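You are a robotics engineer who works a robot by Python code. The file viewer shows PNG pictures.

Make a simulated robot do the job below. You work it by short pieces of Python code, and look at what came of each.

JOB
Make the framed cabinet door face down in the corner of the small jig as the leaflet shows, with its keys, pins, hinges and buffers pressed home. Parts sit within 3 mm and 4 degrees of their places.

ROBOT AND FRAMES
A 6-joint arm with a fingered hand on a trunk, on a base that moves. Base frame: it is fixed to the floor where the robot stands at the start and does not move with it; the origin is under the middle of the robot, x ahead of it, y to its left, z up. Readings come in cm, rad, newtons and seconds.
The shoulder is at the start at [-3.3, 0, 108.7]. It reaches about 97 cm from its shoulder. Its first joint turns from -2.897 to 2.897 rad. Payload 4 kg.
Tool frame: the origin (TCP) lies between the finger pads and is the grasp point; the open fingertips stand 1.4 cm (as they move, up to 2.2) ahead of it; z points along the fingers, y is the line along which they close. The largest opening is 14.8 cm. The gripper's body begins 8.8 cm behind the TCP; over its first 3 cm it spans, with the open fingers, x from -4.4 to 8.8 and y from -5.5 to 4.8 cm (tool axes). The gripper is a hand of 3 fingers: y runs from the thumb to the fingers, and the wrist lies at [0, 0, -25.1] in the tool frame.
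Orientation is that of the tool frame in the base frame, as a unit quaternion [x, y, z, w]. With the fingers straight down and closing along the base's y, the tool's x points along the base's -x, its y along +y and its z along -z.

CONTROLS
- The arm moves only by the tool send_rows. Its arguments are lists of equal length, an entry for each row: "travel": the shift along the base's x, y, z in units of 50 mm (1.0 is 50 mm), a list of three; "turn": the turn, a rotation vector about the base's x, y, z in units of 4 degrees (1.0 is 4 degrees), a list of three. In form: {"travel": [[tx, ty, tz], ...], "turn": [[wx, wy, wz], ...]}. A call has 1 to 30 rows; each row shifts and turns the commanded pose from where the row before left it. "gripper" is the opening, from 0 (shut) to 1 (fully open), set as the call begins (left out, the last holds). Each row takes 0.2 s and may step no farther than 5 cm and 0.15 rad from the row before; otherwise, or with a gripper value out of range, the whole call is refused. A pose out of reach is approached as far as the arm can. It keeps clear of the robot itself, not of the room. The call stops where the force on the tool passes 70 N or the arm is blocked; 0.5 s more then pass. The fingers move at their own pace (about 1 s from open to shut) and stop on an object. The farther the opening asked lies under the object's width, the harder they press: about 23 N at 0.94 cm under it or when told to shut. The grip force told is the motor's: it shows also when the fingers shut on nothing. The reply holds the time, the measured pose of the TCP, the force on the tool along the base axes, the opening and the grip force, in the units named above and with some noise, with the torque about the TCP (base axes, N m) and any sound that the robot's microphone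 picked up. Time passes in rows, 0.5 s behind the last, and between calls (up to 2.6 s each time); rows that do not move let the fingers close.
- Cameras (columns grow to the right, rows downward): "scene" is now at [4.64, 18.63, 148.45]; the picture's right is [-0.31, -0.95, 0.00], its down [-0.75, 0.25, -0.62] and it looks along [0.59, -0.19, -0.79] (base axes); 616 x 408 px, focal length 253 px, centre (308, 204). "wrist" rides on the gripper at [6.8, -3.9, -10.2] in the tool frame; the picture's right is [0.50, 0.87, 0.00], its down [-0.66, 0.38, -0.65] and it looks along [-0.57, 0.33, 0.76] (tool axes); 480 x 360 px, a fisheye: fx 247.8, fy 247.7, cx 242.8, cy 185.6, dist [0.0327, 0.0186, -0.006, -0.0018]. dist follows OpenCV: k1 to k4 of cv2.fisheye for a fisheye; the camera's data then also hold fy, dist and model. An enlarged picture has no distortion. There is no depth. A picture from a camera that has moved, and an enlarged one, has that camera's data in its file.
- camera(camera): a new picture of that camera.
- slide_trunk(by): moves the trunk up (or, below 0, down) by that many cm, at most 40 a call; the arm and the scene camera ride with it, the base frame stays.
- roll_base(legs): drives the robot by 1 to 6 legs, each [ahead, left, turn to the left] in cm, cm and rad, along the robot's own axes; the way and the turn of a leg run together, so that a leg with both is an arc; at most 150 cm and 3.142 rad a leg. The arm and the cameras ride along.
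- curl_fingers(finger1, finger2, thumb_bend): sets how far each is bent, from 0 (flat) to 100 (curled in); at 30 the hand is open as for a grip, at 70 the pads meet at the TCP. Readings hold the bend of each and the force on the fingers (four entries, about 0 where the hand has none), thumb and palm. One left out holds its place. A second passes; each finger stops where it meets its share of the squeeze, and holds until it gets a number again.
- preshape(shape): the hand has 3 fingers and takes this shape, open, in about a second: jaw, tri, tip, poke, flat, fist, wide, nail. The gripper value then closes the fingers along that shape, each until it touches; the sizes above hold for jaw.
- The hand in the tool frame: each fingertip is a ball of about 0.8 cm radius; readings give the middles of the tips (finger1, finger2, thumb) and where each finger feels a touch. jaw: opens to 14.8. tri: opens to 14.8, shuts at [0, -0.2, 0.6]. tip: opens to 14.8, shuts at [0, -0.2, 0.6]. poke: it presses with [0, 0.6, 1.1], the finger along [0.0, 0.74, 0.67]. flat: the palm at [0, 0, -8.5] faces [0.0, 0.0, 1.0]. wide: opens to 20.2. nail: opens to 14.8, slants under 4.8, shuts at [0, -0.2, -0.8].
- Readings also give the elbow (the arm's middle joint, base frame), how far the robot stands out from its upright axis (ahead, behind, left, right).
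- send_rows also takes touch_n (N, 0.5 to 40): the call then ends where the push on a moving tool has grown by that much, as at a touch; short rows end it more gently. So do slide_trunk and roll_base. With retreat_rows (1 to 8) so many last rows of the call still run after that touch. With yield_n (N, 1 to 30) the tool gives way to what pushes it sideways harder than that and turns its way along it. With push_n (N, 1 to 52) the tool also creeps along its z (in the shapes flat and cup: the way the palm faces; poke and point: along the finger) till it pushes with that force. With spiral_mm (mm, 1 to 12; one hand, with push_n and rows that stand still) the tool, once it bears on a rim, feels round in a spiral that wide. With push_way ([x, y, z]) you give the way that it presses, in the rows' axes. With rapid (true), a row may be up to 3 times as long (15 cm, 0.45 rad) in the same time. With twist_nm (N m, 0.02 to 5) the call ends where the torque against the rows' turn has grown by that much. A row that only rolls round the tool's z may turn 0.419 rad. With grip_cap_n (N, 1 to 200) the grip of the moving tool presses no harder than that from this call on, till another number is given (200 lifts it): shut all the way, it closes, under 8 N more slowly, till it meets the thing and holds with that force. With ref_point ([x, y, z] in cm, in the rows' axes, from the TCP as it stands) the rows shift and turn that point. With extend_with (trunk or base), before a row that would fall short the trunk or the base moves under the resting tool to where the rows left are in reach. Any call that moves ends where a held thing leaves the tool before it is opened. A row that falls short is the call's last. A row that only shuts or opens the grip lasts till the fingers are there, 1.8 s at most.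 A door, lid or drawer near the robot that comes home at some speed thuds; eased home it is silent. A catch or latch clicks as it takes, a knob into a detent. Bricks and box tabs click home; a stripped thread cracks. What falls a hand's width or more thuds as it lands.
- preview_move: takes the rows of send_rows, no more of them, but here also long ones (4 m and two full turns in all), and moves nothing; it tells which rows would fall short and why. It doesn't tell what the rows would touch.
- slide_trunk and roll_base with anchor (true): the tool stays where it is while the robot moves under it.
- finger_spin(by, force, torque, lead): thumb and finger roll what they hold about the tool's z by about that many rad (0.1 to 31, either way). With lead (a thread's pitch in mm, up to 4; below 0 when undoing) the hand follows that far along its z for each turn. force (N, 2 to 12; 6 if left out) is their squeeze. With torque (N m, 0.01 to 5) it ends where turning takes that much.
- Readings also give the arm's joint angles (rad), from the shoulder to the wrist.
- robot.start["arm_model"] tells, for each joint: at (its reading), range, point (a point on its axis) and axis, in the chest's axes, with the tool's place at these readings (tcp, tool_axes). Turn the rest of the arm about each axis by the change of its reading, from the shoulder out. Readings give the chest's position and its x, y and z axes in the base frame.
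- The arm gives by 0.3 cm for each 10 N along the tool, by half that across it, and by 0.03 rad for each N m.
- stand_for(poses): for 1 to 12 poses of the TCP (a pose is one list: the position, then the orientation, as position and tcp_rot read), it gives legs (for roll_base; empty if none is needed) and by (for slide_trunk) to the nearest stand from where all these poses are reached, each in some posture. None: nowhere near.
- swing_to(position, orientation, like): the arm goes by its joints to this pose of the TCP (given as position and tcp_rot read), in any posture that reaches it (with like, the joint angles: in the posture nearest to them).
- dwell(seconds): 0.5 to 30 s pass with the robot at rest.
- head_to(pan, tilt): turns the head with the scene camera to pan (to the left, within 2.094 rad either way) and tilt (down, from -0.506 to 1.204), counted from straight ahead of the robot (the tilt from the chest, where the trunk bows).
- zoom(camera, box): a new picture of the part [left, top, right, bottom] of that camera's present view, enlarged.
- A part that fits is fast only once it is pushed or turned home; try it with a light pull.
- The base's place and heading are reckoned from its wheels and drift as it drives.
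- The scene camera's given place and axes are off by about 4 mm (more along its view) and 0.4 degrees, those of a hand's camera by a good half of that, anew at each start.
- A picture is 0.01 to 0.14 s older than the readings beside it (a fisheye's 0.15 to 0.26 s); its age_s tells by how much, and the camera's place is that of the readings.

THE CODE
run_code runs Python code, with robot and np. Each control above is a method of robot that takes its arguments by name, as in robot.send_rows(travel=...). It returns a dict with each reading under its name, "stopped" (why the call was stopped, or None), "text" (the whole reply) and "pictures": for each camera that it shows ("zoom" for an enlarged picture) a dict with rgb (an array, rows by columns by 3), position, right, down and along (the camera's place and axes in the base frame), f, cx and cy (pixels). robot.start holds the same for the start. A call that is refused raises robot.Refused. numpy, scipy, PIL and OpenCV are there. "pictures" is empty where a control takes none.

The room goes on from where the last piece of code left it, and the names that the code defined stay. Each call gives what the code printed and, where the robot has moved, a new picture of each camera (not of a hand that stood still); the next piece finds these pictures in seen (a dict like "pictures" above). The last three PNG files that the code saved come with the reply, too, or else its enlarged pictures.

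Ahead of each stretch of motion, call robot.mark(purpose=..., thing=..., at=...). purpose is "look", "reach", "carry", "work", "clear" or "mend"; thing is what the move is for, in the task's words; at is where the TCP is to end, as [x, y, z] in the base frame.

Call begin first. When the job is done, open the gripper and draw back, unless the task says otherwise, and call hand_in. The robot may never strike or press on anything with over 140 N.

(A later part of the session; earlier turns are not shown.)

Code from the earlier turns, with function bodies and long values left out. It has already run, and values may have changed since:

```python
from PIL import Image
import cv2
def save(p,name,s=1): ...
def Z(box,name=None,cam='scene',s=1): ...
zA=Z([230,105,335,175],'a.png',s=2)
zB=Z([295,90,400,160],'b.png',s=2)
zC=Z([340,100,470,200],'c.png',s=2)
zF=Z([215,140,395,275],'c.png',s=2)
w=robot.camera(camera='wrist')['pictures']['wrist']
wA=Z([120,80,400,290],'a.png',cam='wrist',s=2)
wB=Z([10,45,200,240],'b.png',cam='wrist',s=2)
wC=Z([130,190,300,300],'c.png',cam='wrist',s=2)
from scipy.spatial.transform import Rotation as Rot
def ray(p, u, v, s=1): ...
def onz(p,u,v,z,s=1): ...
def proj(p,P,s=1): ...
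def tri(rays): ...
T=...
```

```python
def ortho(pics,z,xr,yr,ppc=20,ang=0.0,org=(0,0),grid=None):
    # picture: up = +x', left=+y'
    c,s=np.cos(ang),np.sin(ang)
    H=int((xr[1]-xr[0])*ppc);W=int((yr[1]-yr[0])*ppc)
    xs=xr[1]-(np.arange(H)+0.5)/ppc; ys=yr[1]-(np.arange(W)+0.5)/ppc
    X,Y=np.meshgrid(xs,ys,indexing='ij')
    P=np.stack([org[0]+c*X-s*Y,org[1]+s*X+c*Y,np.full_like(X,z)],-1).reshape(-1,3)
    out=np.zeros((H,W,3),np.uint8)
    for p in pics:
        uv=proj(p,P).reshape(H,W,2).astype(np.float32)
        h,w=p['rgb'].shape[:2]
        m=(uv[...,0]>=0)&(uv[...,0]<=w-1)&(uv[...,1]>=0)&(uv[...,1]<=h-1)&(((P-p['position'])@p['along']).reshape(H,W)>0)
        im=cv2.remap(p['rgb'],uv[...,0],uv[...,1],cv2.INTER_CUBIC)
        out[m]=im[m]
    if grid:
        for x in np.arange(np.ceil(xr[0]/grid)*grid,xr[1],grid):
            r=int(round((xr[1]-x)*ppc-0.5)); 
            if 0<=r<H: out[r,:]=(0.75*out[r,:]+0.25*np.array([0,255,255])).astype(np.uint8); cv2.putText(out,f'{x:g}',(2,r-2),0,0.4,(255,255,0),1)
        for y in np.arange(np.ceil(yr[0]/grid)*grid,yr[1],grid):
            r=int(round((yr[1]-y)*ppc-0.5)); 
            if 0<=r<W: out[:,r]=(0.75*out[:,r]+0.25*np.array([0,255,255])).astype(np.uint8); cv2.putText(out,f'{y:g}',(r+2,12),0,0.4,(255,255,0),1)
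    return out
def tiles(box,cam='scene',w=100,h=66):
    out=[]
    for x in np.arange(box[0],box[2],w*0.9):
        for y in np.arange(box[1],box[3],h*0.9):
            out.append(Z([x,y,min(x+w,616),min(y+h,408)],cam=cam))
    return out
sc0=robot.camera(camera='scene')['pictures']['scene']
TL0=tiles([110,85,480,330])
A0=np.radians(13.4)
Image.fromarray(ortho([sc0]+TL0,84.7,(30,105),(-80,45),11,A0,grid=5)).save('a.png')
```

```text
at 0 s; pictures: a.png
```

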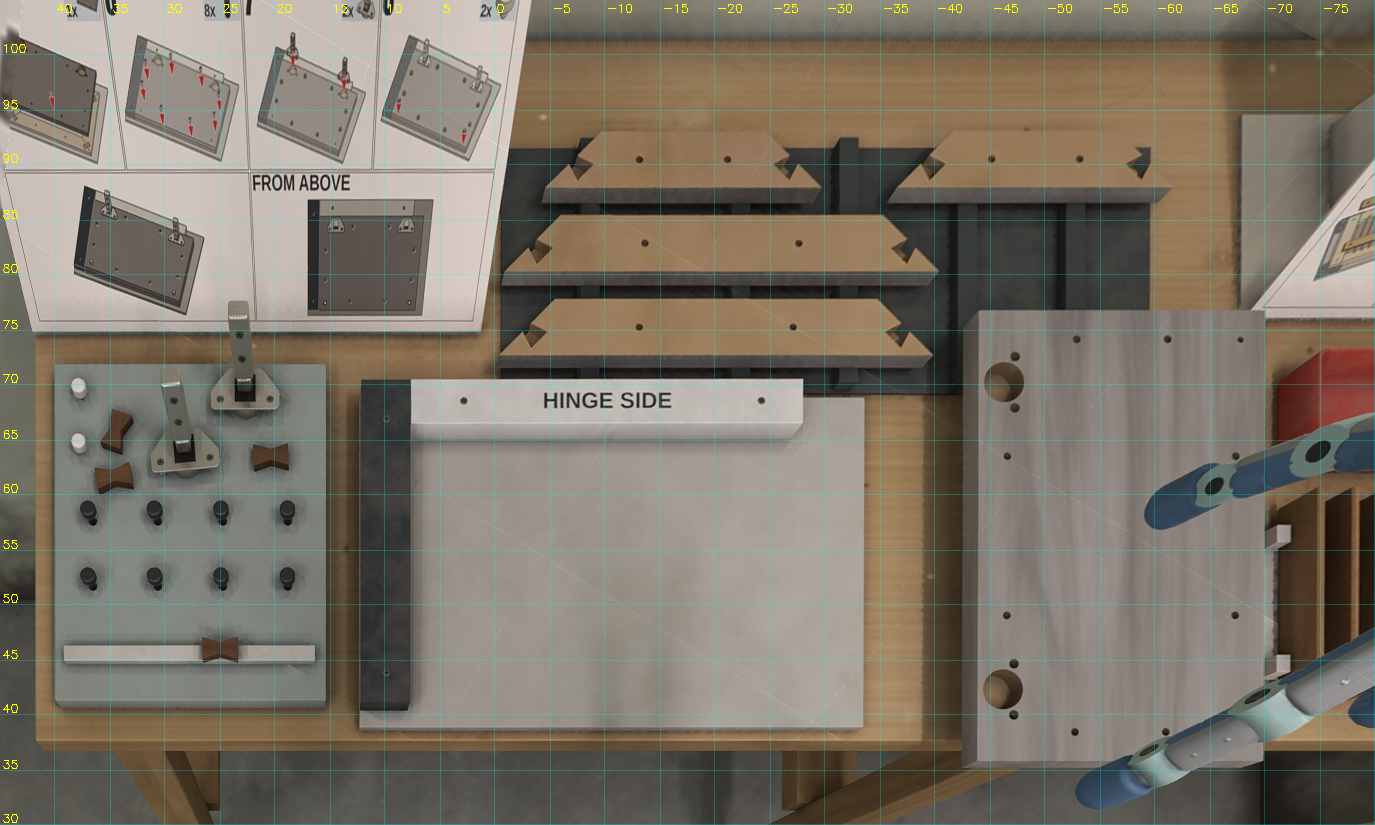

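```python
def Rz(a): return Rot.from_euler('z',a).as_matrix()
def toT(P,a=None): return Rz(-(A0 if a is None else a))@np.array(P,float)
def toB(P,a=None): return Rz(A0 if a is None else a)@np.array(P,float)
for n,uv in {'legL foot':(236,351),'legR foot':(390,254),'legRR':(492,188),'wheel1':(327,368),'wheel2':(375,347)}.items():
    print(n,toT(onz(sc0,*uv,0)),onz(sc0,*uv,0),onz(sc0,*uv,15))
Z([280,310,460,408],'a.png',s=2)
Z([370,170,500,270],'b.png',s=2)
def Rdown(yaw):
    # yaw=0: start orientation (tool y along base +y)
    return Rz(yaw)@np.array([[-1,0,0],[0,1,0],[0,0,-1.]])
def quat(R): return Rot.from_matrix(R).as_quat().tolist()
def pose(Pt,yawT): return list(toB(Pt))+quat(Rdown(A0+yawT))
for n,ps in {'L1':[pose([75,-19,86],np.pi/2)],'S1':[pose([90,-17,86],np.pi/2)],'S2':[pose([90,-49,86],np.pi/2)],
 'allbars':[pose([90,-17,86],np.pi/2),pose([90,-49,86],np.pi/2),pose([44,-12,86],np.pi/2),pose([54,5,86],0),pose([54,-30,86],0)],
 'tray':[pose([69,38,86],0),pose([45,25,86],0),pose([44,5,86],0),pose([44,-30,86],0),pose([64,-30,86],0)]}.items():
    print(n,robot.stand_for(poses=ps))
```

```text
legL foot [45.651 37.77   0.   ] [35.655 47.321  0.   ] [32.521 44.422 15.   ]
legR foot [ 45.22  -67.484   0.   ] [ 59.628 -55.167   0.   ] [ 54.072 -47.71   15.   ]
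legRR [  45.915 -175.323    0.   ] [  85.296 -159.91     0.   ] [  77.146 -141.869   15.   ]
wheel1 [15.157  2.136  0.   ] [14.249  5.59   0.   ] [13.278  6.908 15.   ]
wheel2 [  9.739 -24.167   0.   ] [ 15.075 -21.252   0.   ] [ 14.02  -17.222  15.   ]
L1 {'stopped': None, 'text': 'legs: [[22.5, 0.0, 0.0]]\nby: 0.0', 'legs': [[22.5, 0.0, 0.0]], 'by': 0.0, 'pictures': {}}
S1 {'stopped': None, 'text': 'legs: [[37.5, 0.0, 0.0]]\nby: -10.0', 'legs': [[37.5, 0.0, 0.0]], 'by': -10.0, 'pictures': {}}
S2 {'stopped': None, 'text': 'legs: [[37.5, -30.0, 0.0]]\nby: 0.0', 'legs': [[37.5, -30.0, 0.0]], 'by': 0.0, 'pictures': {}}
allbars {'stopped': None, 'text': 'legs: [[37.5, -30.0, 0.0]]\nby: 0.0', 'legs': [[37.5, -30.0, 0.0]], 'by': 0.0, 'pictures': {}}
tray {'stopped': None, 'text': 'legs: [[15.0, 15.0, 0.0]]\nby: 0.0', 'legs': [[15.0, 15.0, 0.0]], 'by': 0.0, 'pictures': {}}
at 0 s; pictures: scene, wrist, a.png, b.png
```

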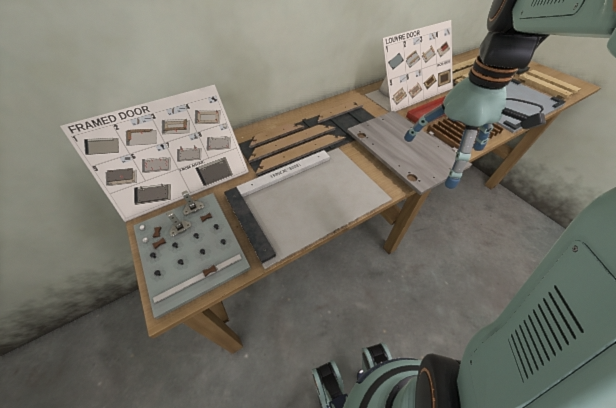

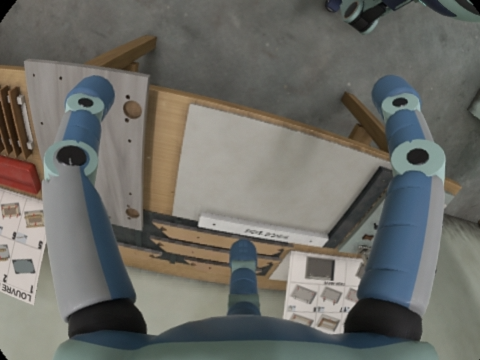

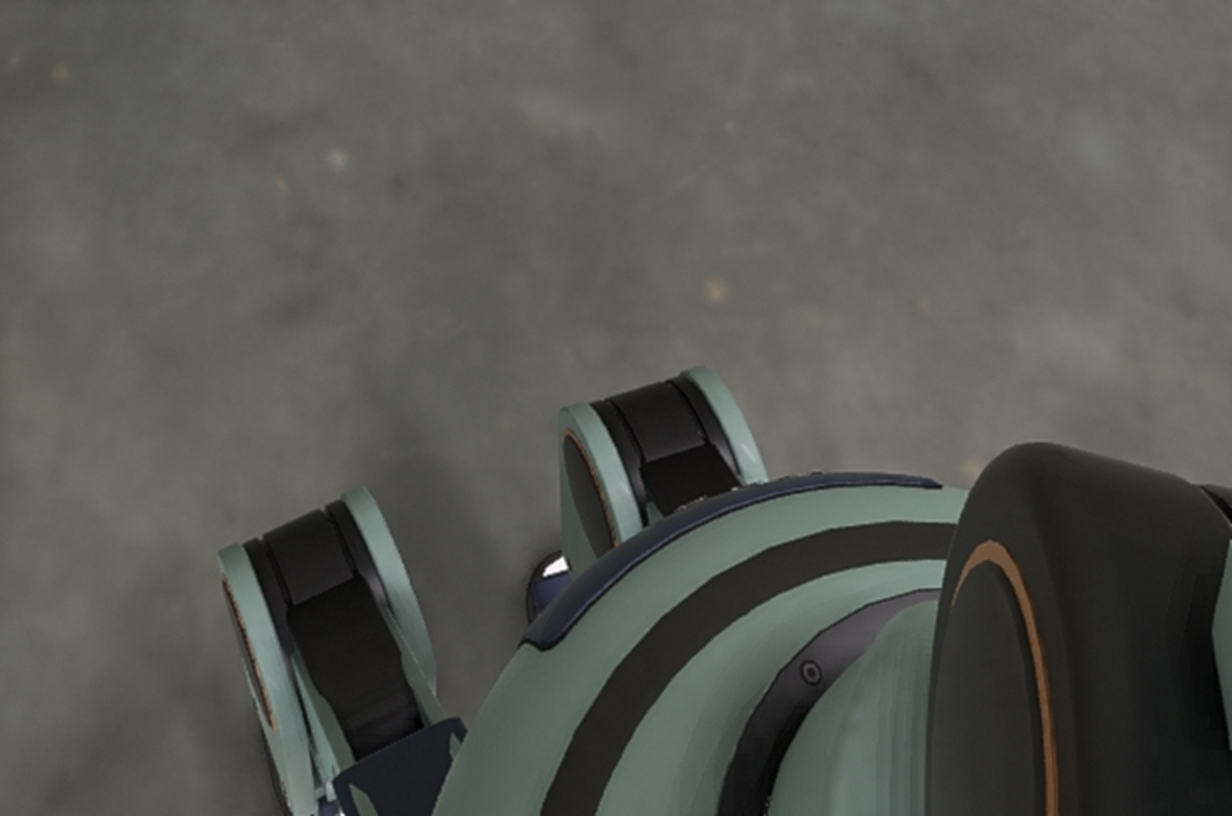

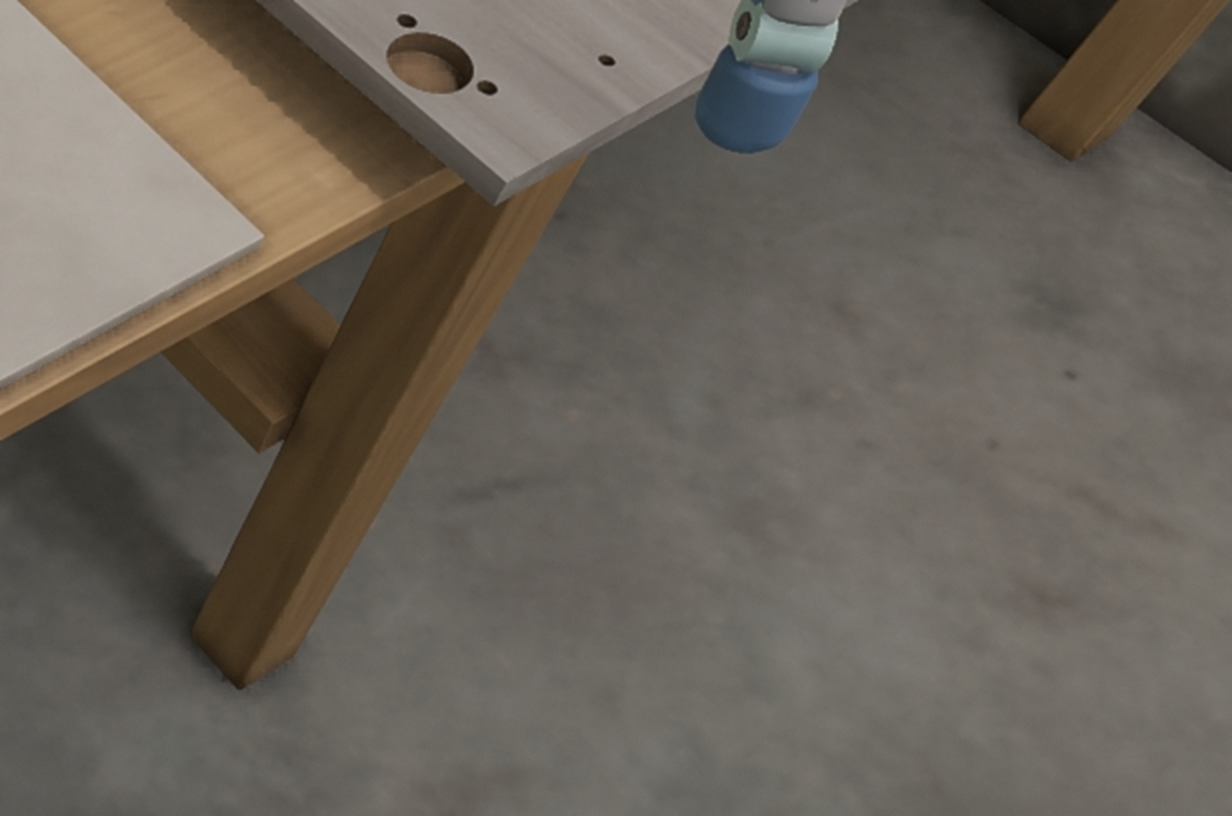

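```python
save(w,'a.png',2.5)
wK=Z([310,0,480,90],'b.png',cam='wrist',s=2)
AM=robot.start['arm_model']
JI=[0,1,3,4,5,6]
q_at=np.array(AM['at']);jp=np.array(AM['point']);ja=np.array(AM['axis']);jr=np.array(AM['range'])
def fk_chest(q,all_=False):
    R=np.eye(3);t=np.zeros(3);pts=[]
    for i in JI:
        a=ja[i]/np.linalg.norm(ja[i])
        pts.append(R@jp[i]+t)
        Ri=Rot.from_rotvec(a*(q[i]-q_at[i])).as_matrix()
        t=R@(jp[i]-Ri@jp[i])+t; R=R@Ri
    P=R@np.array(AM['tcp'])+t; Rt=R@np.array(AM['tool_axes']).T
    return (P,Rt,pts) if all_ else (P,Rt)
st=robot.start
Cp=np.array(st['chest position']);CR=np.array(st['chest axes']).T
P,Rt,pts=fk_chest(np.array(st['joint angles']),True)
print(Cp+CR@P,CR@Rt);print([Cp+CR@p for p in pts])
print(robot.preview_move(travel=[[0,0,-1]],turn=[[0,0,0]])['text'])
```

```text
[ 34.342 -20.89  113.858] [[-1.    -0.001 -0.001]
 [-0.001  1.     0.001]
 [ 0.001  0.001 -1.   ]]
[array([-5.944, -0.04 , 92.155]), array([ -3.249,  -0.04 , 108.687]), array([  5.832,  -2.049, 145.15 ]), array([ 15.712,  -8.296, 145.63 ]), array([ 34.38 , -20.907, 138.925]), array([ 34.364, -20.902, 131.925])]
every row is in reach
fingertips at the last pose, as now bent (base frame): [[27.2, -16.8, 108.3], [41.4, -16.8, 108.3], [34.3, -29.1, 108.3]]
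at 0 s; pictures: scene, wrist, a.png, b.png
```

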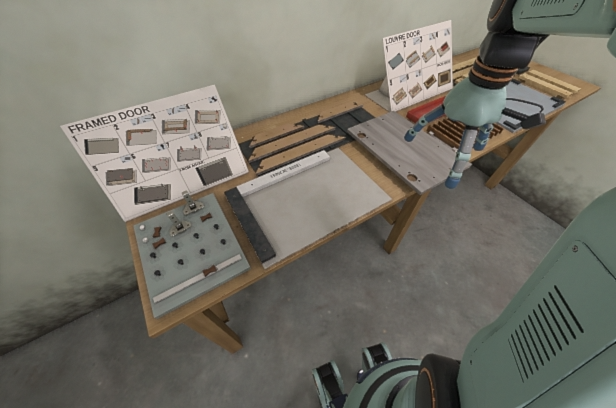

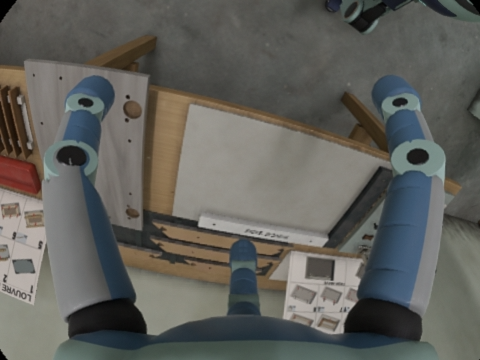

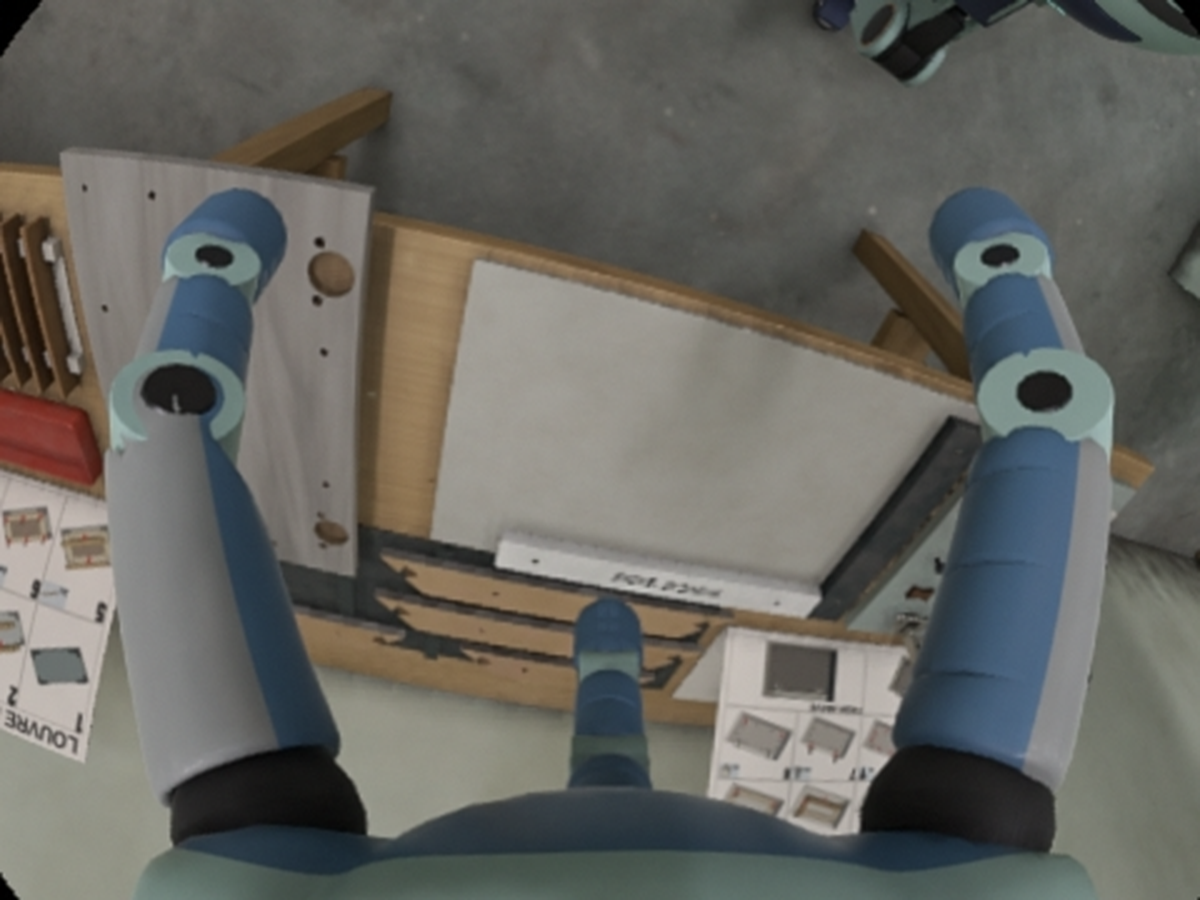

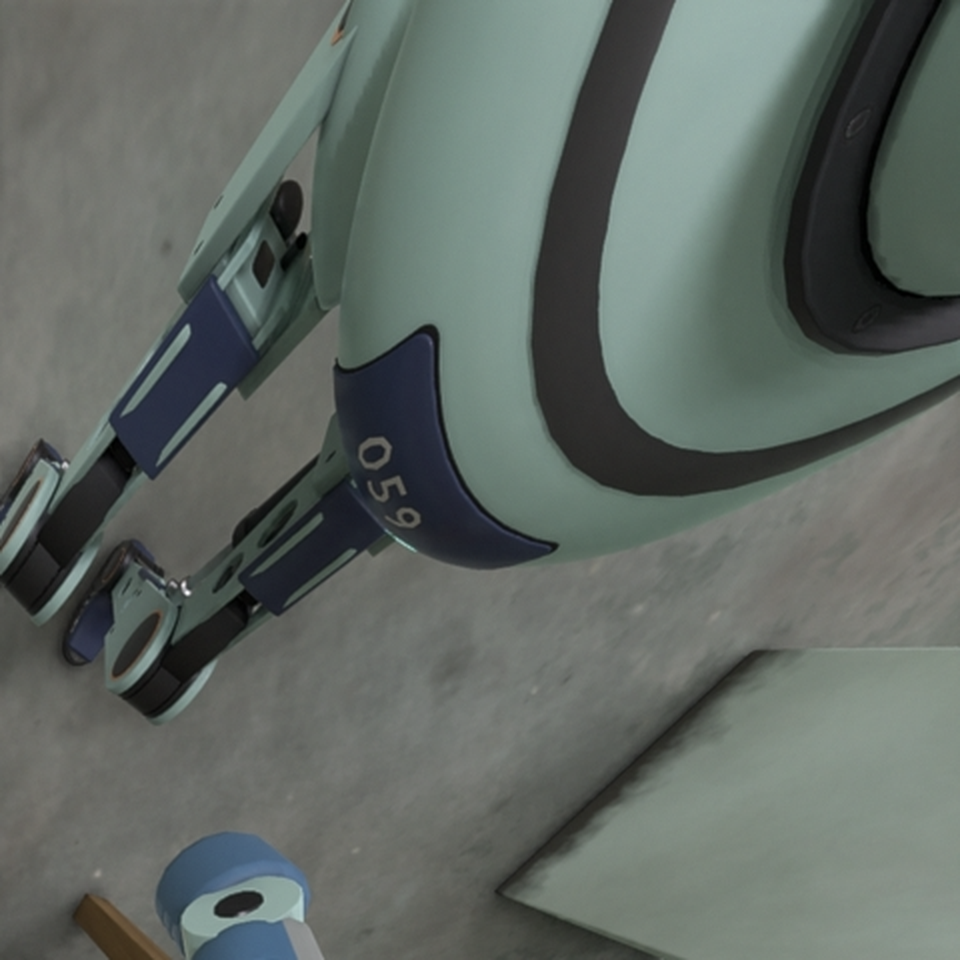

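```python
zK=Z([280,310,460,408])
print(tri([ray(zK,545,645,2),ray(wK,555,547,2)]))
print(tri([ray(zK,940,487,2),ray(wK,432,326,2)]))
print('knee',tri([ray(zK,290,520,2),ray(wK,150,715,2)]))
for z in (75,80,85,90): print(z,onz(zK,700,495,z,2))
from scipy.optimize import least_squares
def ik(Pc,Rc,q0):
    def f(x):
        q=np.zeros(7);q[JI]=x
        P,R=fk_chest(q)
        return np.r_[P-Pc,20*Rot.from_matrix(R@Rc.T).as_rotvec()]
    x0=np.clip(np.array(q0)[JI],jr[JI,0]+1e-3,jr[JI,1]-1e-3)
    s=least_squares(f,x0,bounds=(jr[JI,0],jr[JI,1]))
    q=np.zeros(7);q[JI]=s.x
    return q,np.linalg.norm(s.fun)
def ik_stand(Pt,yawT,stand,q0=None,R=None):
    # stand=(X',Y',headingT)
    Rb=Rz(stand[2]);Pb=Rb.T@(np.array(Pt,float)-[stand[0],stand[1],0]);Rr=Rb.T@(Rdown(yawT) if R is None else R)
    c=Cp-[-0.26,-0.18,0]
    best=None
    for q6 in (-2,0,2):
        q=np.array([-np.arctan2(Pb[1],Pb[0]+3),0.5,0,1.5,0,1.0,q6]) if q0 is None else q0
        r=ik(CR.T@(Pb-c),CR.T@Rr,q)
        if best is None or r[1]<best[1]-1e-3:best=r
    return best
for stand in [(22,-25,0),(25,-25,0),(25,-25,-A0)]:
  print(stand)
  for n,P,y in [('L1',[75,-19,86],90),('L1',[75,-19,86],-90),('S1',[90,-17,86],90),('S2',[90,-49,86],90),('front',[44,-12,86],90),('front',[44,-12,86],-90),('left',[54,5,86],0),('right',[54,-30,86],0)]:
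    print(n,y,*ik_stand(P,np.radians(y),stand))
```

```text
(array([ 3.959,  6.888, 81.715]), [0.32, 0.32])
(array([ 3.898, -7.227, 81.939]), [0.19, 0.19])
knee (array([12.975, 10.508, 41.964]), [0.02, 0.02])
75 [ 6.487 -1.373 75.   ]
80 [ 6.361 -0.011 80.   ]
85 [ 6.235  1.35  85.   ]
90 [ 6.11   2.712 90.   ]
(22, -25, 0)
L1 90 [-0.111  0.619  0.     1.57  -0.036  0.792 -3.002] 0.1924021555777505
L1 -90 [-0.106  0.619  0.     1.57  -0.024  0.792  0.122] 3.925210634535772e-14
S1 90 [-0.117  1.117  0.     0.541 -0.03   1.322 -3.002] 0.40069433286347983
S2 90 [0.334 1.285 0.    0.211 0.053 1.429 2.808] 1.637182116169392
front 90 [-0.487  0.163  0.     2.556 -0.267  0.29  -2.404] 1.858558112314142e-10
front -90 [-0.487  0.163  0.     2.556 -0.267  0.29   0.738] 1.5215838934198118e-12
left 0 [-0.719  0.461  0.     1.975 -0.191  0.591 -0.7  ] 3.9581366667587085e-14
right 0 [ 0.149  0.252  0.     2.332  0.062  0.398 -1.775] 1.4079981612245882e-14
(25, -25, 0)
L1 90 [-0.114  0.558  0.     1.696 -0.033  0.727 -3.002] 0.08447349163427216
L1 -90 [-0.112  0.558  0.     1.696 -0.027  0.727  0.131] 1.8303151854597255e-14
S1 90 [-0.121  0.957  0.     0.873 -0.029  1.151 -3.002] 0.23139558041203118
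S2 90 [0.347 1.212 0.    0.362 0.055 1.415 2.79 ] 1.2352626277995763e-12
front 90 [-0.542  0.161  0.     2.566 -0.248  0.342 -2.366] 1.4346702568248084
front -90 [-0.542  0.161  0.     2.566 -0.248  0.342  0.776] 1.434506513540037
left 0 [-0.764  0.428  0.     2.054 -0.214  0.552 -0.631] 3.940059550696712e-14
right 0 [ 0.163  0.208  0.     2.425  0.077  0.35  -1.804] 1.9740140926324704e-14
(25, -25, np.float64(-0.23387411976724015))
L1 90 [-0.338  0.562  0.     1.704 -0.08   0.725 -2.981] 3.158821301714793e-12
L1 -90 [-0.338  0.562  0.     1.704 -0.081  0.725  0.16 ] 2.921811441532439e-14
S1 90 [-0.347  0.957  0.     0.889 -0.064  1.143 -3.002] 0.11460918407151112
S2 90 [0.119 1.231 0.    0.306 0.019 1.445 2.788] 2.6730803701114702e-14
front 90 [-0.758  0.182  0.     2.566 -0.317  0.36  -2.319] 1.71038639275537
front -90 [-0.758  0.182  0.     2.566 -0.317  0.36   0.823] 1.7103232326158753
left 0 [-0.989  0.446  0.     2.073 -0.261  0.548 -0.598] 1.3704333728662196e-13
right 0 [-0.054  0.207  0.     2.425 -0.025  0.349 -1.727] 8.272026731765651e-10
at 0 s; pictures: 058_zoom.png
```

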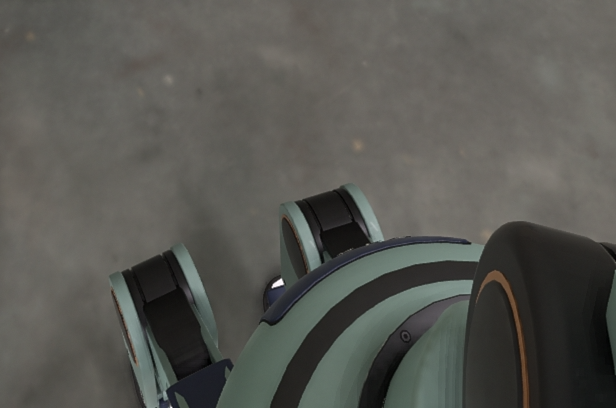

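```python
LAST=robot.start
def leg_to(XT,YT,hT,cur=None):
    x,y,h=cur if cur is not None else LAST['robot x, y, heading']
    G=toB([XT,YT,0]);th=A0+hT-h
    d=(Rz(-h)@(G-[x,y,0]))[:2]
    if abs(th)>1e-4:
        V=np.array([[np.sin(th),-(1-np.cos(th))],[1-np.cos(th),np.sin(th)]])/th
        d=np.linalg.solve(V,d)
    return [float(d[0]),float(d[1]),float(th)]
lg=leg_to(25.5,-32,0);print(lg)
robot.mark(purpose='reach',thing='long frame bar',at=toB([60,-53,114]).tolist())
LAST=robot.roll_base(legs=[lg]);print(LAST['text'])
print(toT(LAST['robot x, y, heading'][:2]+[0]),toT(LAST['position']))
```

```text
[29.405510958771355, -28.72333772919029, 0.23387411976724015]
time_s: 3.4
position: [69.84, -37.33, 113.89]
tcp_rot: [-0.113, 0.994, -0.001, 0.0]
force: [0.4, -0.3, -1.0]
ft_torque: [0.02, 0.0, -0.04]
grip_width: 14.79
gripper_force: 0.0
shape: jaw
bend: [30.0, 30.0, 30.0]
finger forces: [0.0, 0.0, 0.0, 0.0, 0.1, 0.0]
fingertips: [[7.14, 4.09, 0.62], [-7.07, 4.1, 0.67], [0.08, -8.13, 0.55]]
joint angles: [0.574, -0.003, 0.0, 1.728, 0.091, 1.283, -2.166]
elbow: [37.7, -25.29, 145.32]
trunk travel left (down, up): [-24.0, 7.7]
robot x, y, heading: [31.72, -24.6, 0.235]
stands out: [42.6, 29.7, 35.2, 30.0]
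chest position: [25.71, -26.2, 109.19]
chest axes: [[0.9614, 0.223, -0.1611], [-0.2259, 0.9742, 0.0002], [0.157, 0.0362, 0.9869]]
head pan, tilt: [-0.318, 0.906]
[ 25.155 -31.281   0.   ] [ 59.288 -52.499 113.89 ]
at 3 s; pictures: scene, wrist
```

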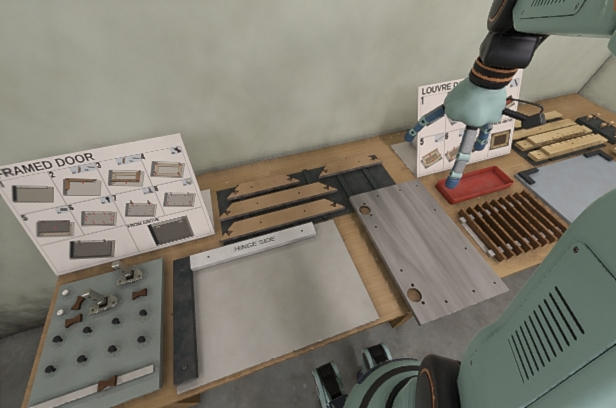

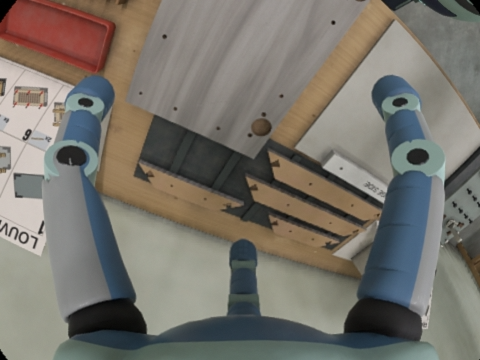

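```python
def patch(p,P,half,ppc=60,ang=None):
    # P in base frame; patch axes along table axes
    a=A0 if ang is None else ang
    return ortho([p],P[2],(-half,half),(-half,half),ppc,a,org=P[:2])
def inview(p,P,m=10):
    u,v=proj(p,P)[0];h,w=p['rgb'].shape[:2]
    return m<u<w-m and m<v<h-m and (np.array(P)-p['position'])@p['along']>0
def blob(p,P,rad=0.3,half=1.2,ppc=60,dbg=None,thr=0.5):
    P=np.array(P,float)
    for it in range(2):
        im=patch(p,P,half,ppc); g=cv2.GaussianBlur(im.astype(np.float32).mean(2),(0,0),1.5)
        n=g.shape[0]
        s=rad*ppc*0.7
        valid=(im.sum(2)>0)
        g2=np.where(valid,g,np.median(g[valid]) if valid.any() else 0)
        dog=cv2.GaussianBlur(g2,(0,0),s*2)-cv2.GaussianBlur(g2,(0,0),s)
        yy,xx=np.mgrid[:n,:n]
        if it==1: dog=np.where(np.hypot(yy-n/2,xx-n/2)<rad*ppc,dog,-1e9)
        r0,c0=np.unravel_index(dog.argmax(),dog.shape)
        d=np.hypot(yy-r0,xx-c0)/ppc
        bg=np.median(g[(d>rad*1.5)&(d<rad*2.1)]);fg=np.median(g[d<rad*0.6])
        m=((g<bg-(bg-fg)*thr)&(d<rad*1.7)).astype(np.uint8)
        cs,_=cv2.findContours(m,cv2.RETR_EXTERNAL,cv2.CHAIN_APPROX_NONE)
        if not cs: return None
        c=cv2.convexHull(max(cs,key=cv2.contourArea));M=cv2.moments(c)
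        if M['m00']<=0: return None
        cc,rr=M['m10']/M['m00'],M['m01']/M['m00']
        P=P+toB([half-(rr+0.5)/ppc,half-(cc+0.5)/ppc,0])
    rr_=np.sqrt(M['m00']/np.pi)/ppc
    if dbg is not None:
        cv2.drawContours(im,[c],-1,(0,255,0),1);dbg.append(im)
    return P,rr_,(bg-fg)/max(bg,1)
def zoom_at(cam,P,halfpx=None,base=None):
    b=base if base is not None else robot.camera(camera=cam)['pictures'][cam]
    u,v=proj(b,P)[0];h,w=b['rgb'].shape[:2]
    hx,hy=(51,34) if cam=='scene' else (40,40)
    if halfpx: hx,hy=halfpx,halfpx*hy/hx
    if not(3<u<w-3 and 3<v<h-3): return None
    u=np.clip(u,hx,w-hx);v=np.clip(v,hy,h-hy)
    return Z([u-hx,v-hy,u+hx,v+hy],cam=cam)
def sheet(ims,name,cols=8):
    h=max(i.shape[0] for i in ims);w=max(i.shape[1] for i in ims)
    rows=(len(ims)+cols-1)//cols;o=np.zeros((rows*h,cols*w,3),np.uint8)
    for k,i in enumerate(ims): o[k//cols*h:k//cols*h+i.shape[0],k%cols*w:k%cols*w+i.shape[1]]=i
    Image.fromarray(o).save(name)
sc1=robot.camera(camera='scene')['pictures']['scene'];w1=robot.camera(camera='wrist')['pictures']['wrist']
TL1=tiles([20,145,520,408])
Image.fromarray(ortho([sc1]+TL1,84.7,(30,105),(-80,45),11,A0,grid=5)).save('a.png')
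print(set(tuple(t['position']) for t in TL1),set(tuple(t['along']) for t in TL1),toT(sc1['position']))
```

```text
{(np.float64(32.1), np.float64(-5.59), np.float64(148.45))} {(np.float64(0.6139), np.float64(-0.0547), np.float64(-0.7875))} [ 29.931 -12.877 148.45 ]
at 3 s; pictures: a.png
```

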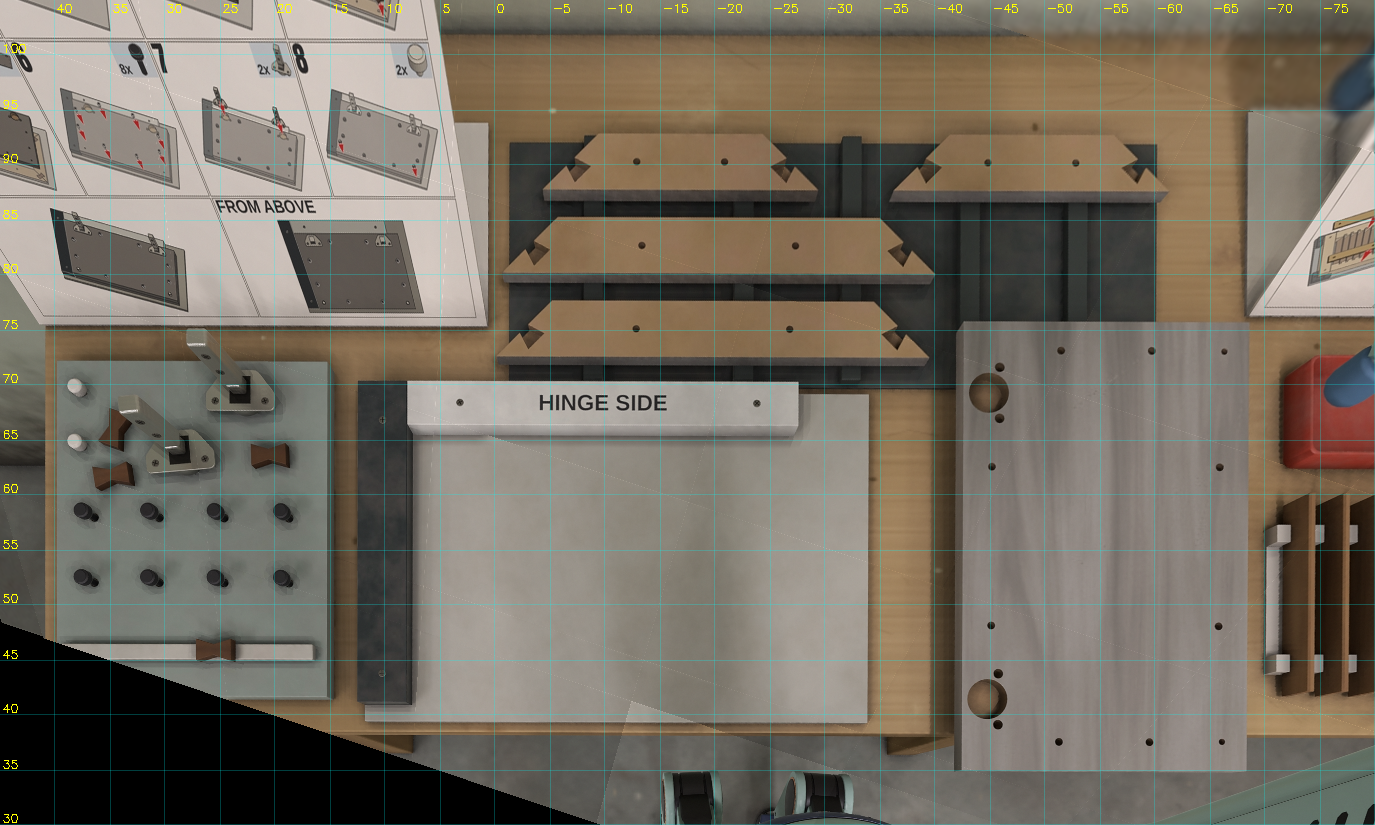

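```python
def relevel(Pt,p,z):
    o=toT(p['position']);P=np.array(Pt,float);return o+(P-o)*(z-o[2])/(P[2]-o[2])
F={'wsL':(68.4,3.1),'wsR':(68.3,-23.9),'L1a':(75.1,-12.9),'L1b':(75.1,-26.9),'L2a':(82.7,-13.4),'L2b':(82.6,-27.4),'S1a':(90.3,-13.0),'S1b':(90.3,-21.0),'S2a':(90.2,-44.9),'S2b':(90.2,-52.9)}
F={k:np.array([*v,84.7]) for k,v in F.items()}
px2=lambda u,v:(105-(v+.5)/11,45-(u+.5)/11,84.7)
for k,uv in {'pA1':(1061,351),'pA2':(1152,351),'pAb':(1224,352),'pd1':(1000,367),'pd2':(1000,418),'pH1':(992,467),'pH2':(991,625),'pd3':(998,673),'pd4':(998,725),'pB1':(1059,742),'pB2':(1149,742),'pBb':(1222,742),'pF1':(1220,467),'pF2':(1218,626)}.items():
    F[k]=relevel(px2(*uv),sc1,86.7)
OBS=[]  # dict(name,cam,stand,o,R,d)
def addobs(name,cam,stand,p,P):
    d=P-p['position'];d/=np.linalg.norm(d)
    OBS.append(dict(n=name,cam=cam,s=stand,o=np.array(p['position']),R=np.array([p['right'],p['down'],p['along']]).T,d=d))
def measure(names,cam,stand,pics=None,dbg=None,base=None,guess=None,half=1.2,add=True):
    out={}
    if pics is None and base is None: base=robot.camera(camera=cam)['pictures'][cam]
    for n in names:
        P=toB(F[n] if guess is None else guess(n))
        if pics is None: p=zoom_at(cam,P,base=base)
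        else:
            c=[q for q in pics if inview(q,P,25)];p=max(c,key=lambda q:q['f']) if c else None
        if p is None or not inview(p,P,5): continue
        dd=[]
        r=blob(p,P,dbg=dd,half=half)
        if r is None: continue
        ok=0.2<r[1]<0.48 and r[2]>0.3
        if dbg is not None:
            cv2.putText(dd[0],n+(' ok' if ok else ' NO'),(2,14),0,0.5,(255,255,0),1);dbg.append(dd[0])
        if ok:
            out[n]=toT(r[0])
            if add: addobs(n,cam,stand,p,r[0])
    return out
dbg=[]
m0=measure(F,'scene',0,TL0,dbg);m0w=measure(F,'wrist',0,[wA,wB,wC],dbg);m1=measure(F,'scene',1,None,dbg);m1w=measure(F,'wrist',1,None,dbg)
sheet(dbg,'a.png',12)
print(len(m0),len(m0w),len(m1),len(m1w))
```

```text
22 16 24 17
at 3 s; pictures: a.png
```

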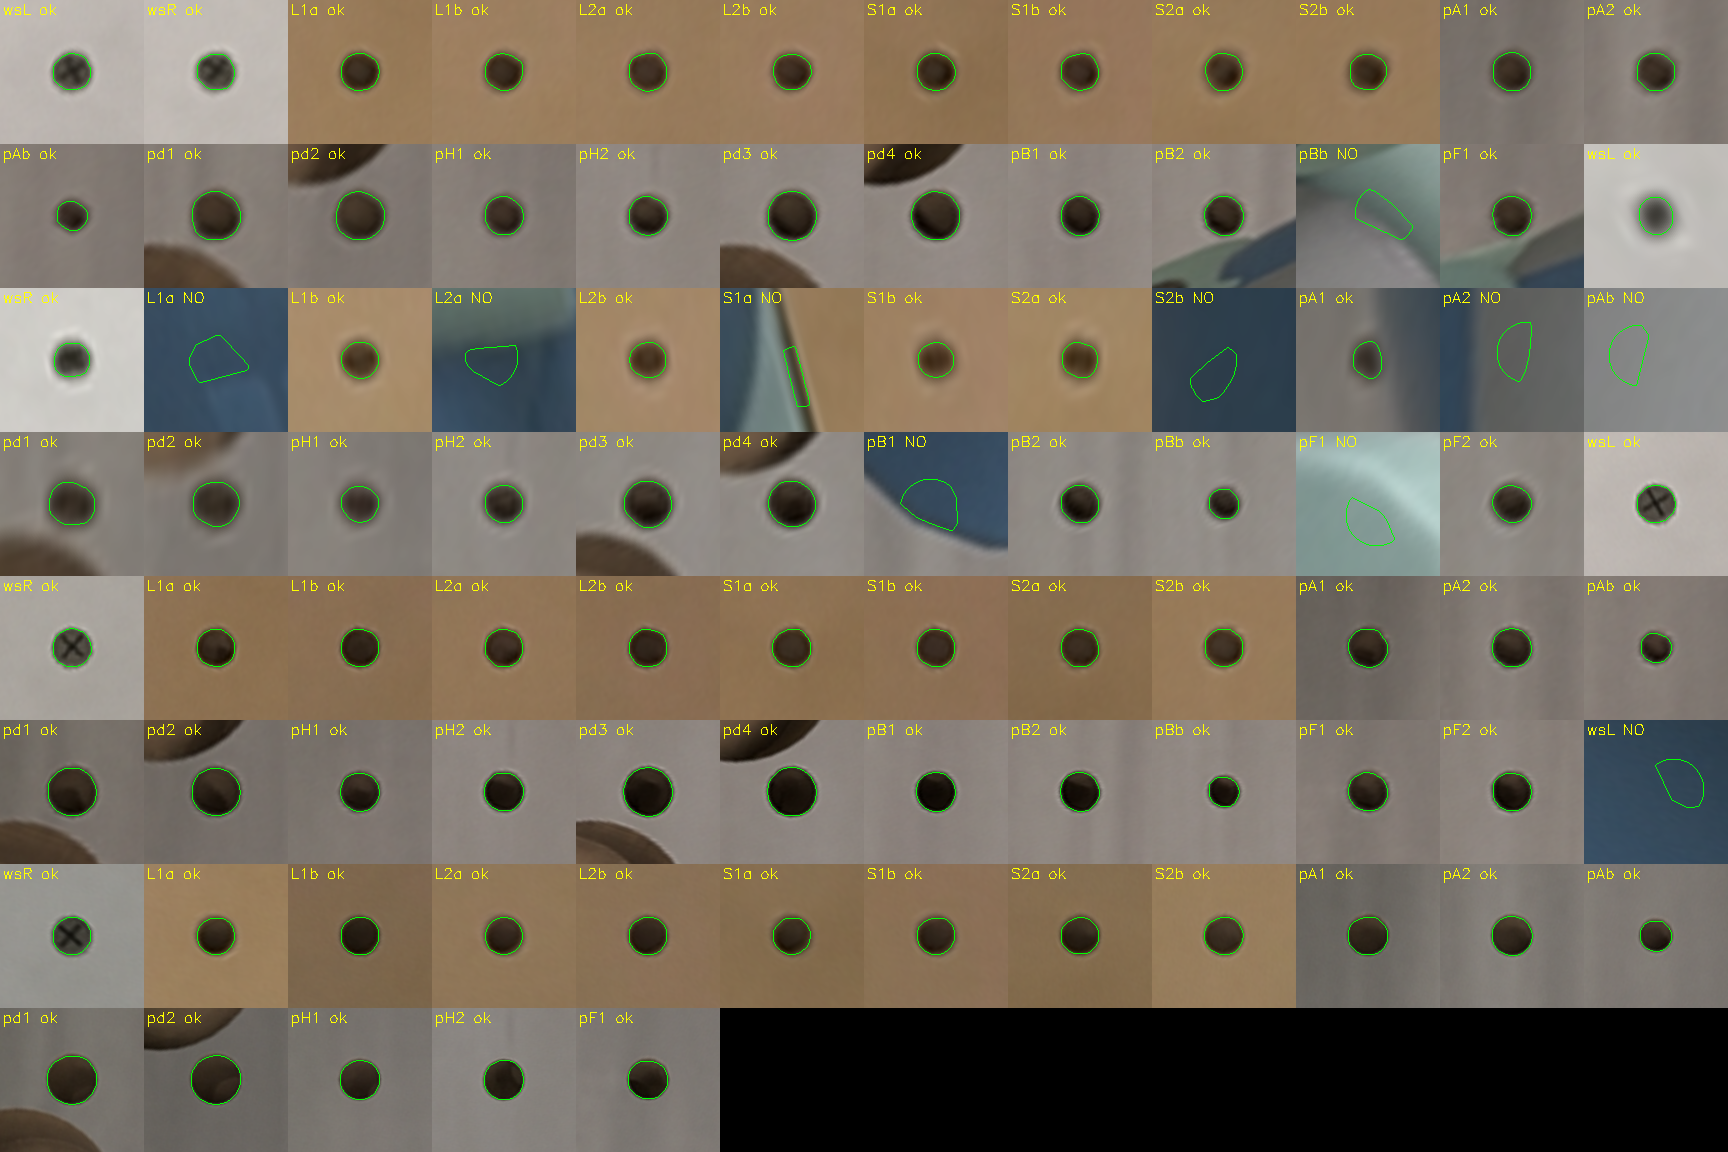

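```python
OBS=[o for o in OBS if not(o['n']=='pA1' and o['cam']=='wrist' and o['s']==0)]
CAL={'wrist':np.zeros(6),'scene':np.zeros(6)}
DR={0:np.zeros(3),1:np.zeros(3)}   # reported base -> reference base (stand 1)
def grp(n):
    if n.startswith('ws'): return 'fence'
    if n[0] in 'LS' and len(n)==3: return 'bars'
    if n[0]=='p' and len(n)==3: return 'panel'
    return n.split(':')[0]
ZPRI={}
def BA(verbose=True):
    global CAL,DR
    names=sorted(set(o['n'] for o in OBS));groups=sorted(set(grp(n) for n in names));stands=sorted(set(o['s'] for o in OBS)-{1})
    ni={n:i for i,n in enumerate(names)};gi={g:i for i,g in enumerate(groups)}
    x0=np.r_[CAL['wrist'],CAL['scene'],np.concatenate([DR.get(s,np.zeros(3)) for s in stands]),np.concatenate([F[n][:2] for n in names]),[np.mean([F[n][2] for n in names if grp(n)==g]) for g in groups]]
    o_=np.array([o['o'] for o in OBS]);R_=np.array([o['R'] for o in OBS]);d_=np.array([o['d'] for o in OBS]);dc=np.linalg.solve(R_,d_[...,None])[...,0]
    isw=np.array([o['cam']=='wrist' for o in OBS]);pi=np.array([ni[o['n']] for o in OBS]);pg=np.array([gi[grp(o['n'])] for o in OBS]);ps=np.array([o['s'] for o in OBS])
    a=12+3*len(stands);b=a+2*len(names)
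    def res(x,raw=False):
        O=o_.copy();D=d_.copy()
        for m,c in ((isw,x[:6]),(~isw,x[6:12])):
            O[m]+=R_[m]@c[:3];D[m]=np.einsum('nij,nj->ni',R_[m],dc[m]@Rot.from_rotvec(c[3:]).as_matrix().T)
        for k,s in enumerate(stands):
            m=ps==s;t=x[12+3*k:15+3*k];O[m]=O[m]@Rz(t[2]).T+[t[0],t[1],0];D[m]=D[m]@Rz(t[2]).T
        P=np.c_[x[a:b].reshape(-1,2)[pi],x[b:][pg]]@Rz(A0).T
        e=np.cross(P-O,D)
        if raw: return np.linalg.norm(e,axis=1)
        sg=0.012+0.0002*np.linalg.norm(P-O,axis=1)
        pr=[(x[b+gi[g]]-v[0])/v[1] for g,v in ZPRI.items() if g in gi]
        return np.r_[(e/sg[:,None]).ravel(),x[:3]/0.25,x[3:6]/0.0045,x[6:9]/0.45,x[9:12]/0.007,x[12:a]/np.tile([3,3,0.03],len(stands)),pr]
    s=least_squares(res,x0,loss='soft_l1',f_scale=2.0);x=s.x
    CAL={'wrist':x[:6],'scene':x[6:12]}
    for k,st in enumerate(stands): DR[st]=x[12+3*k:15+3*k]
    for n in names: F[n]=np.r_[x[a:b].reshape(-1,2)[ni[n]],x[b+gi[grp(n)]]]
    e=res(x,True);sd=np.sqrt(np.diag(np.linalg.pinv(s.jac.T@s.jac)))
    if verbose:
        print('wrist',x[:3],np.degrees(x[3:6]),'sd',sd[:3],np.degrees(sd[3:6]));print('scene',x[6:9],np.degrees(x[9:12]),'sd',sd[6:9],np.degrees(sd[9:12]));print('drift',DR)
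        print('z',{g:(round(x[b+gi[g]],2),round(sd[b+gi[g]],2)) for g in groups},'rms',np.sqrt((e**2).mean()).round(3),'worst',[(OBS[i]['n'],OBS[i]['cam'],OBS[i]['s'],round(e[i],2)) for i in np.argsort(-e)[:4]])
    return e
BA()
for n in F: print(n,F[n])
```

```text
wrist [ 0.032 -0.029 -0.032] [-0.051  0.074  0.134] sd [0.245 0.225 0.225] [0.051 0.142 0.162]
scene [-0.074 -0.105  0.063] [-0.305 -0.007 -0.292] sd [0.345 0.253 0.372] [0.027 0.137 0.171]
drift {0: array([-0.19 ,  0.409, -0.004]), 1: array([0., 0., 0.])}
z {'bars': (np.float64(84.24), np.float64(0.48)), 'fence': (np.float64(84.45), np.float64(0.48)), 'panel': (np.float64(86.31), np.float64(0.46))} rms 0.027 worst [('pd4', 'scene', 0, np.float64(0.08)), ('pB2', 'scene', 0, np.float64(0.07)), ('pd3', 'scene', 0, np.float64(0.07)), ('wsL', 'scene', 0, np.float64(0.06))]
wsL [68.115  3.312 84.445]
wsR [ 68.172 -23.706  84.445]
L1a [ 75.004 -12.696  84.24 ]
L1b [ 75.037 -26.704  84.24 ]
L2a [ 82.598 -13.19   84.24 ]
L2b [ 82.636 -27.193  84.24 ]
S1a [ 90.181 -12.687  84.24 ]
S1b [ 90.208 -20.679  84.24 ]
S2a [ 90.268 -44.699  84.24 ]
S2b [ 90.285 -52.709  84.24 ]
pA1 [ 71.855 -50.254  86.312]
pA2 [ 71.881 -58.268  86.312]
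pAb [ 71.842 -64.684  86.312]
pd1 [ 70.342 -44.841  86.312]
pd2 [ 65.833 -44.856  86.312]
pH1 [ 61.578 -44.213  86.312]
pH2 [ 47.554 -44.245  86.312]
pd3 [ 43.3   -44.898  86.312]
pd4 [ 38.789 -44.902  86.312]
pB1 [ 37.318 -50.326  86.312]
pB2 [ 37.299 -58.357  86.312]
pBb [ 37.34  -64.785  86.312]
pF1 [ 61.628 -64.365  86.312]
pF2 [ 47.569 -64.415  86.312]
at 3 s; pictures: none, as the robot has not moved
```

```python
STAND=1
def W2B(P):
    t=DR[STAND];return Rz(-t[2])@(toB(P)-[t[0],t[1],0])
def B2W(P,s=None):
    t=DR[STAND if s is None else s];return toT(Rz(t[2])@np.array(P,float)+[t[0],t[1],0])
def RW2B(R): return Rz(A0-DR[STAND][2])@R
def RB2W(R,s=None): return Rz(-A0+DR[STAND if s is None else s][2])@R
def cur(r=None):
    r=LAST if r is None else r
    return B2W(r['position']),RB2W(Rot.from_quat(r['tcp_rot']).as_matrix())
def yaw_of(R): return np.degrees(np.arctan2(-R[0,1],R[1,1]))
def D(y): return Rdown(np.radians(y))
CMD=[np.array(LAST['position'],float),Rot.from_quat(LAST['tcp_rot']).as_matrix()]   # base frame
def resync():
    global CMD
    CMD=[np.array(LAST['position'],float),Rot.from_quat(LAST['tcp_rot']).as_matrix()]
def cmdW(): return B2W(CMD[0]),RB2W(CMD[1])
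def plan(way,v=4.0,w=0.14,ease=True,rnd=0.0):
    Ps=[CMD[0]];Rs=[CMD[1]]
    for P,R in way:
        Ps.append(W2B(P) if P is not None else Ps[-1]);Rs.append(RW2B(R) if R is not None else Rs[-1])
    rv=[Rot.from_matrix(Rs[i+1]@Rs[i].T).as_rotvec() for i in range(len(way))]
    L=np.array([max(np.linalg.norm(Ps[i+1]-Ps[i])/v,np.linalg.norm(rv[i])/w,1e-4) for i in range(len(way))])
    S=np.r_[0,np.cumsum(L)]
    def at(s):
        i=min(np.searchsorted(S,s,'right')-1,len(way)-1);f=(s-S[i])/L[i]
        return Ps[i]+f*(Ps[i+1]-Ps[i]),Rot.from_rotvec(rv[i]*f).as_matrix()@Rs[i]
    if ease and S[-1]>1.2:
        n=int(np.ceil(S[-1]+1.1));wt=np.ones(n);wt[0]=0.55;wt[-1]=0.35
    else:
        n=int(np.ceil(S[-1]-1e-6));wt=np.ones(max(n,1))
    ss=np.cumsum(wt)/wt.sum()*S[-1]
    tr=[];tu=[];P0,R0=Ps[0],Rs[0]
    for s in ss:
        P,R=at(min(s,S[-1]))
        tr.append(((P-P0)/5).tolist());tu.append((np.degrees(Rot.from_matrix(R@R0.T).as_rotvec())/4).tolist());P0,R0=P,R
    return tr,tu,Ps[-1],Rs[-1]
def show(r=None):
    r=LAST if r is None else r
    P,R=cur(r);tilt=np.degrees(np.arccos(np.clip(-R[2,2],-1,1)))
    Pc,Rc=cmdW()
    print(f"t={r['time_s']} stop={r['stopped']} P={P} yaw={yaw_of(R):.2f} tilt={tilt:.2f} dcmd={P-Pc} F={RB2W(np.array(r['force']))} T={RB2W(np.array(r['ft_torque']))} w={r['grip_width']} gf={r['gripper_force']}")
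    print('   tips',r['fingertips'],'ff',r['finger forces'],'bend',r['bend'],'q',r['joint angles'])
    known=('time_s','position','tcp_rot','force:','ft_torque','grip_width','gripper_force','shape','bend','finger forces','fingertips:','joint angles','elbow','trunk travel','robot x','stands out','chest ','head pan')
    for l in r['text'].split('\n'):
        if not l.startswith(known): print('   >',l)
def move(way,grip=None,v=4.0,w=0.14,ease=True,hold=0,pre=0,quiet=False,**kw):
    global LAST,CMD
    tr,tu,P,R=plan(way,v,w,ease) if way else ([],[],CMD[0],CMD[1])
    tr=[[0,0,0]]*pre+tr+[[0,0,0]]*hold;tu=[[0,0,0]]*pre+tu+[[0,0,0]]*hold
    for i in range(0,len(tr),30):
        a=dict(travel=tr[i:i+30],turn=tu[i:i+30],**kw)
        if grip is not None: a['gripper']=float(grip)
        LAST=robot.send_rows(**a)
        if LAST['stopped']: break
    CMD=[P,R]
    if not quiet: show()
    if LAST['stopped'] or 'push_n' in kw or 'yield_n' in kw: resync()
    return LAST
def prev(way,v=4.0,w=0.14):
    tr,tu,P,R=plan(way,v,w);print(len(tr),robot.preview_move(travel=tr[:30],turn=tu[:30])['text'])
def mark(p,t,P): robot.mark(purpose=p,thing=t,at=[round(float(x),1) for x in W2B(P)])
def fix(p,cam,s=None):
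    # picture with calibrated pose, in the reference base frame
    c=CAL[cam];t=DR[STAND if s is None else s];R=np.array([p['right'],p['down'],p['along']]).T
    o=np.array(p['position'])+R@c[:3];R=R@Rot.from_rotvec(c[3:]).as_matrix()
    o=Rz(t[2])@o+[t[0],t[1],0];R=Rz(t[2])@R
    q=dict(p);q.update(position=o,right=R[:,0],down=R[:,1],along=R[:,2]);return q
way=[([76.1,-19.7,96],D(-90))]
prev(way)
mark('reach','long frame bar',[76.1,-19.7,86.4])
move(way,grip=8.4/14.8)
```

```text
13 every row is in reach
fingertips at the last pose, as now bent (base frame): [[81.0, 6.3, 95.5], [84.4, -7.5, 95.5], [70.7, -3.4, 95.5]]
t=6.6 stop=None P=[ 76.278 -19.755  96.14 ] yaw=-89.91 tilt=0.41 dcmd=[ 0.178 -0.055  0.14 ] F=[-0.116 -0.486 -0.4  ] T=[ 0.007 -0.012 -0.01 ] w=8.38 gf=0.1
   tips [[4.29, 2.47, 0.6], [-4.31, 2.53, 0.71], [0.09, -4.98, 0.64]] ff [0.1, 0.1, 0.0, 0.0, 0.0, 0.0] bend [48.0, 48.0, 47.0] q [-0.229, 0.456, 0.0, 1.548, -0.045, 0.977, 0.244]
   > joints allow a turn about the tool's z of: [2.618, -3.142]
at 7 s; pictures: scene, wrist
```

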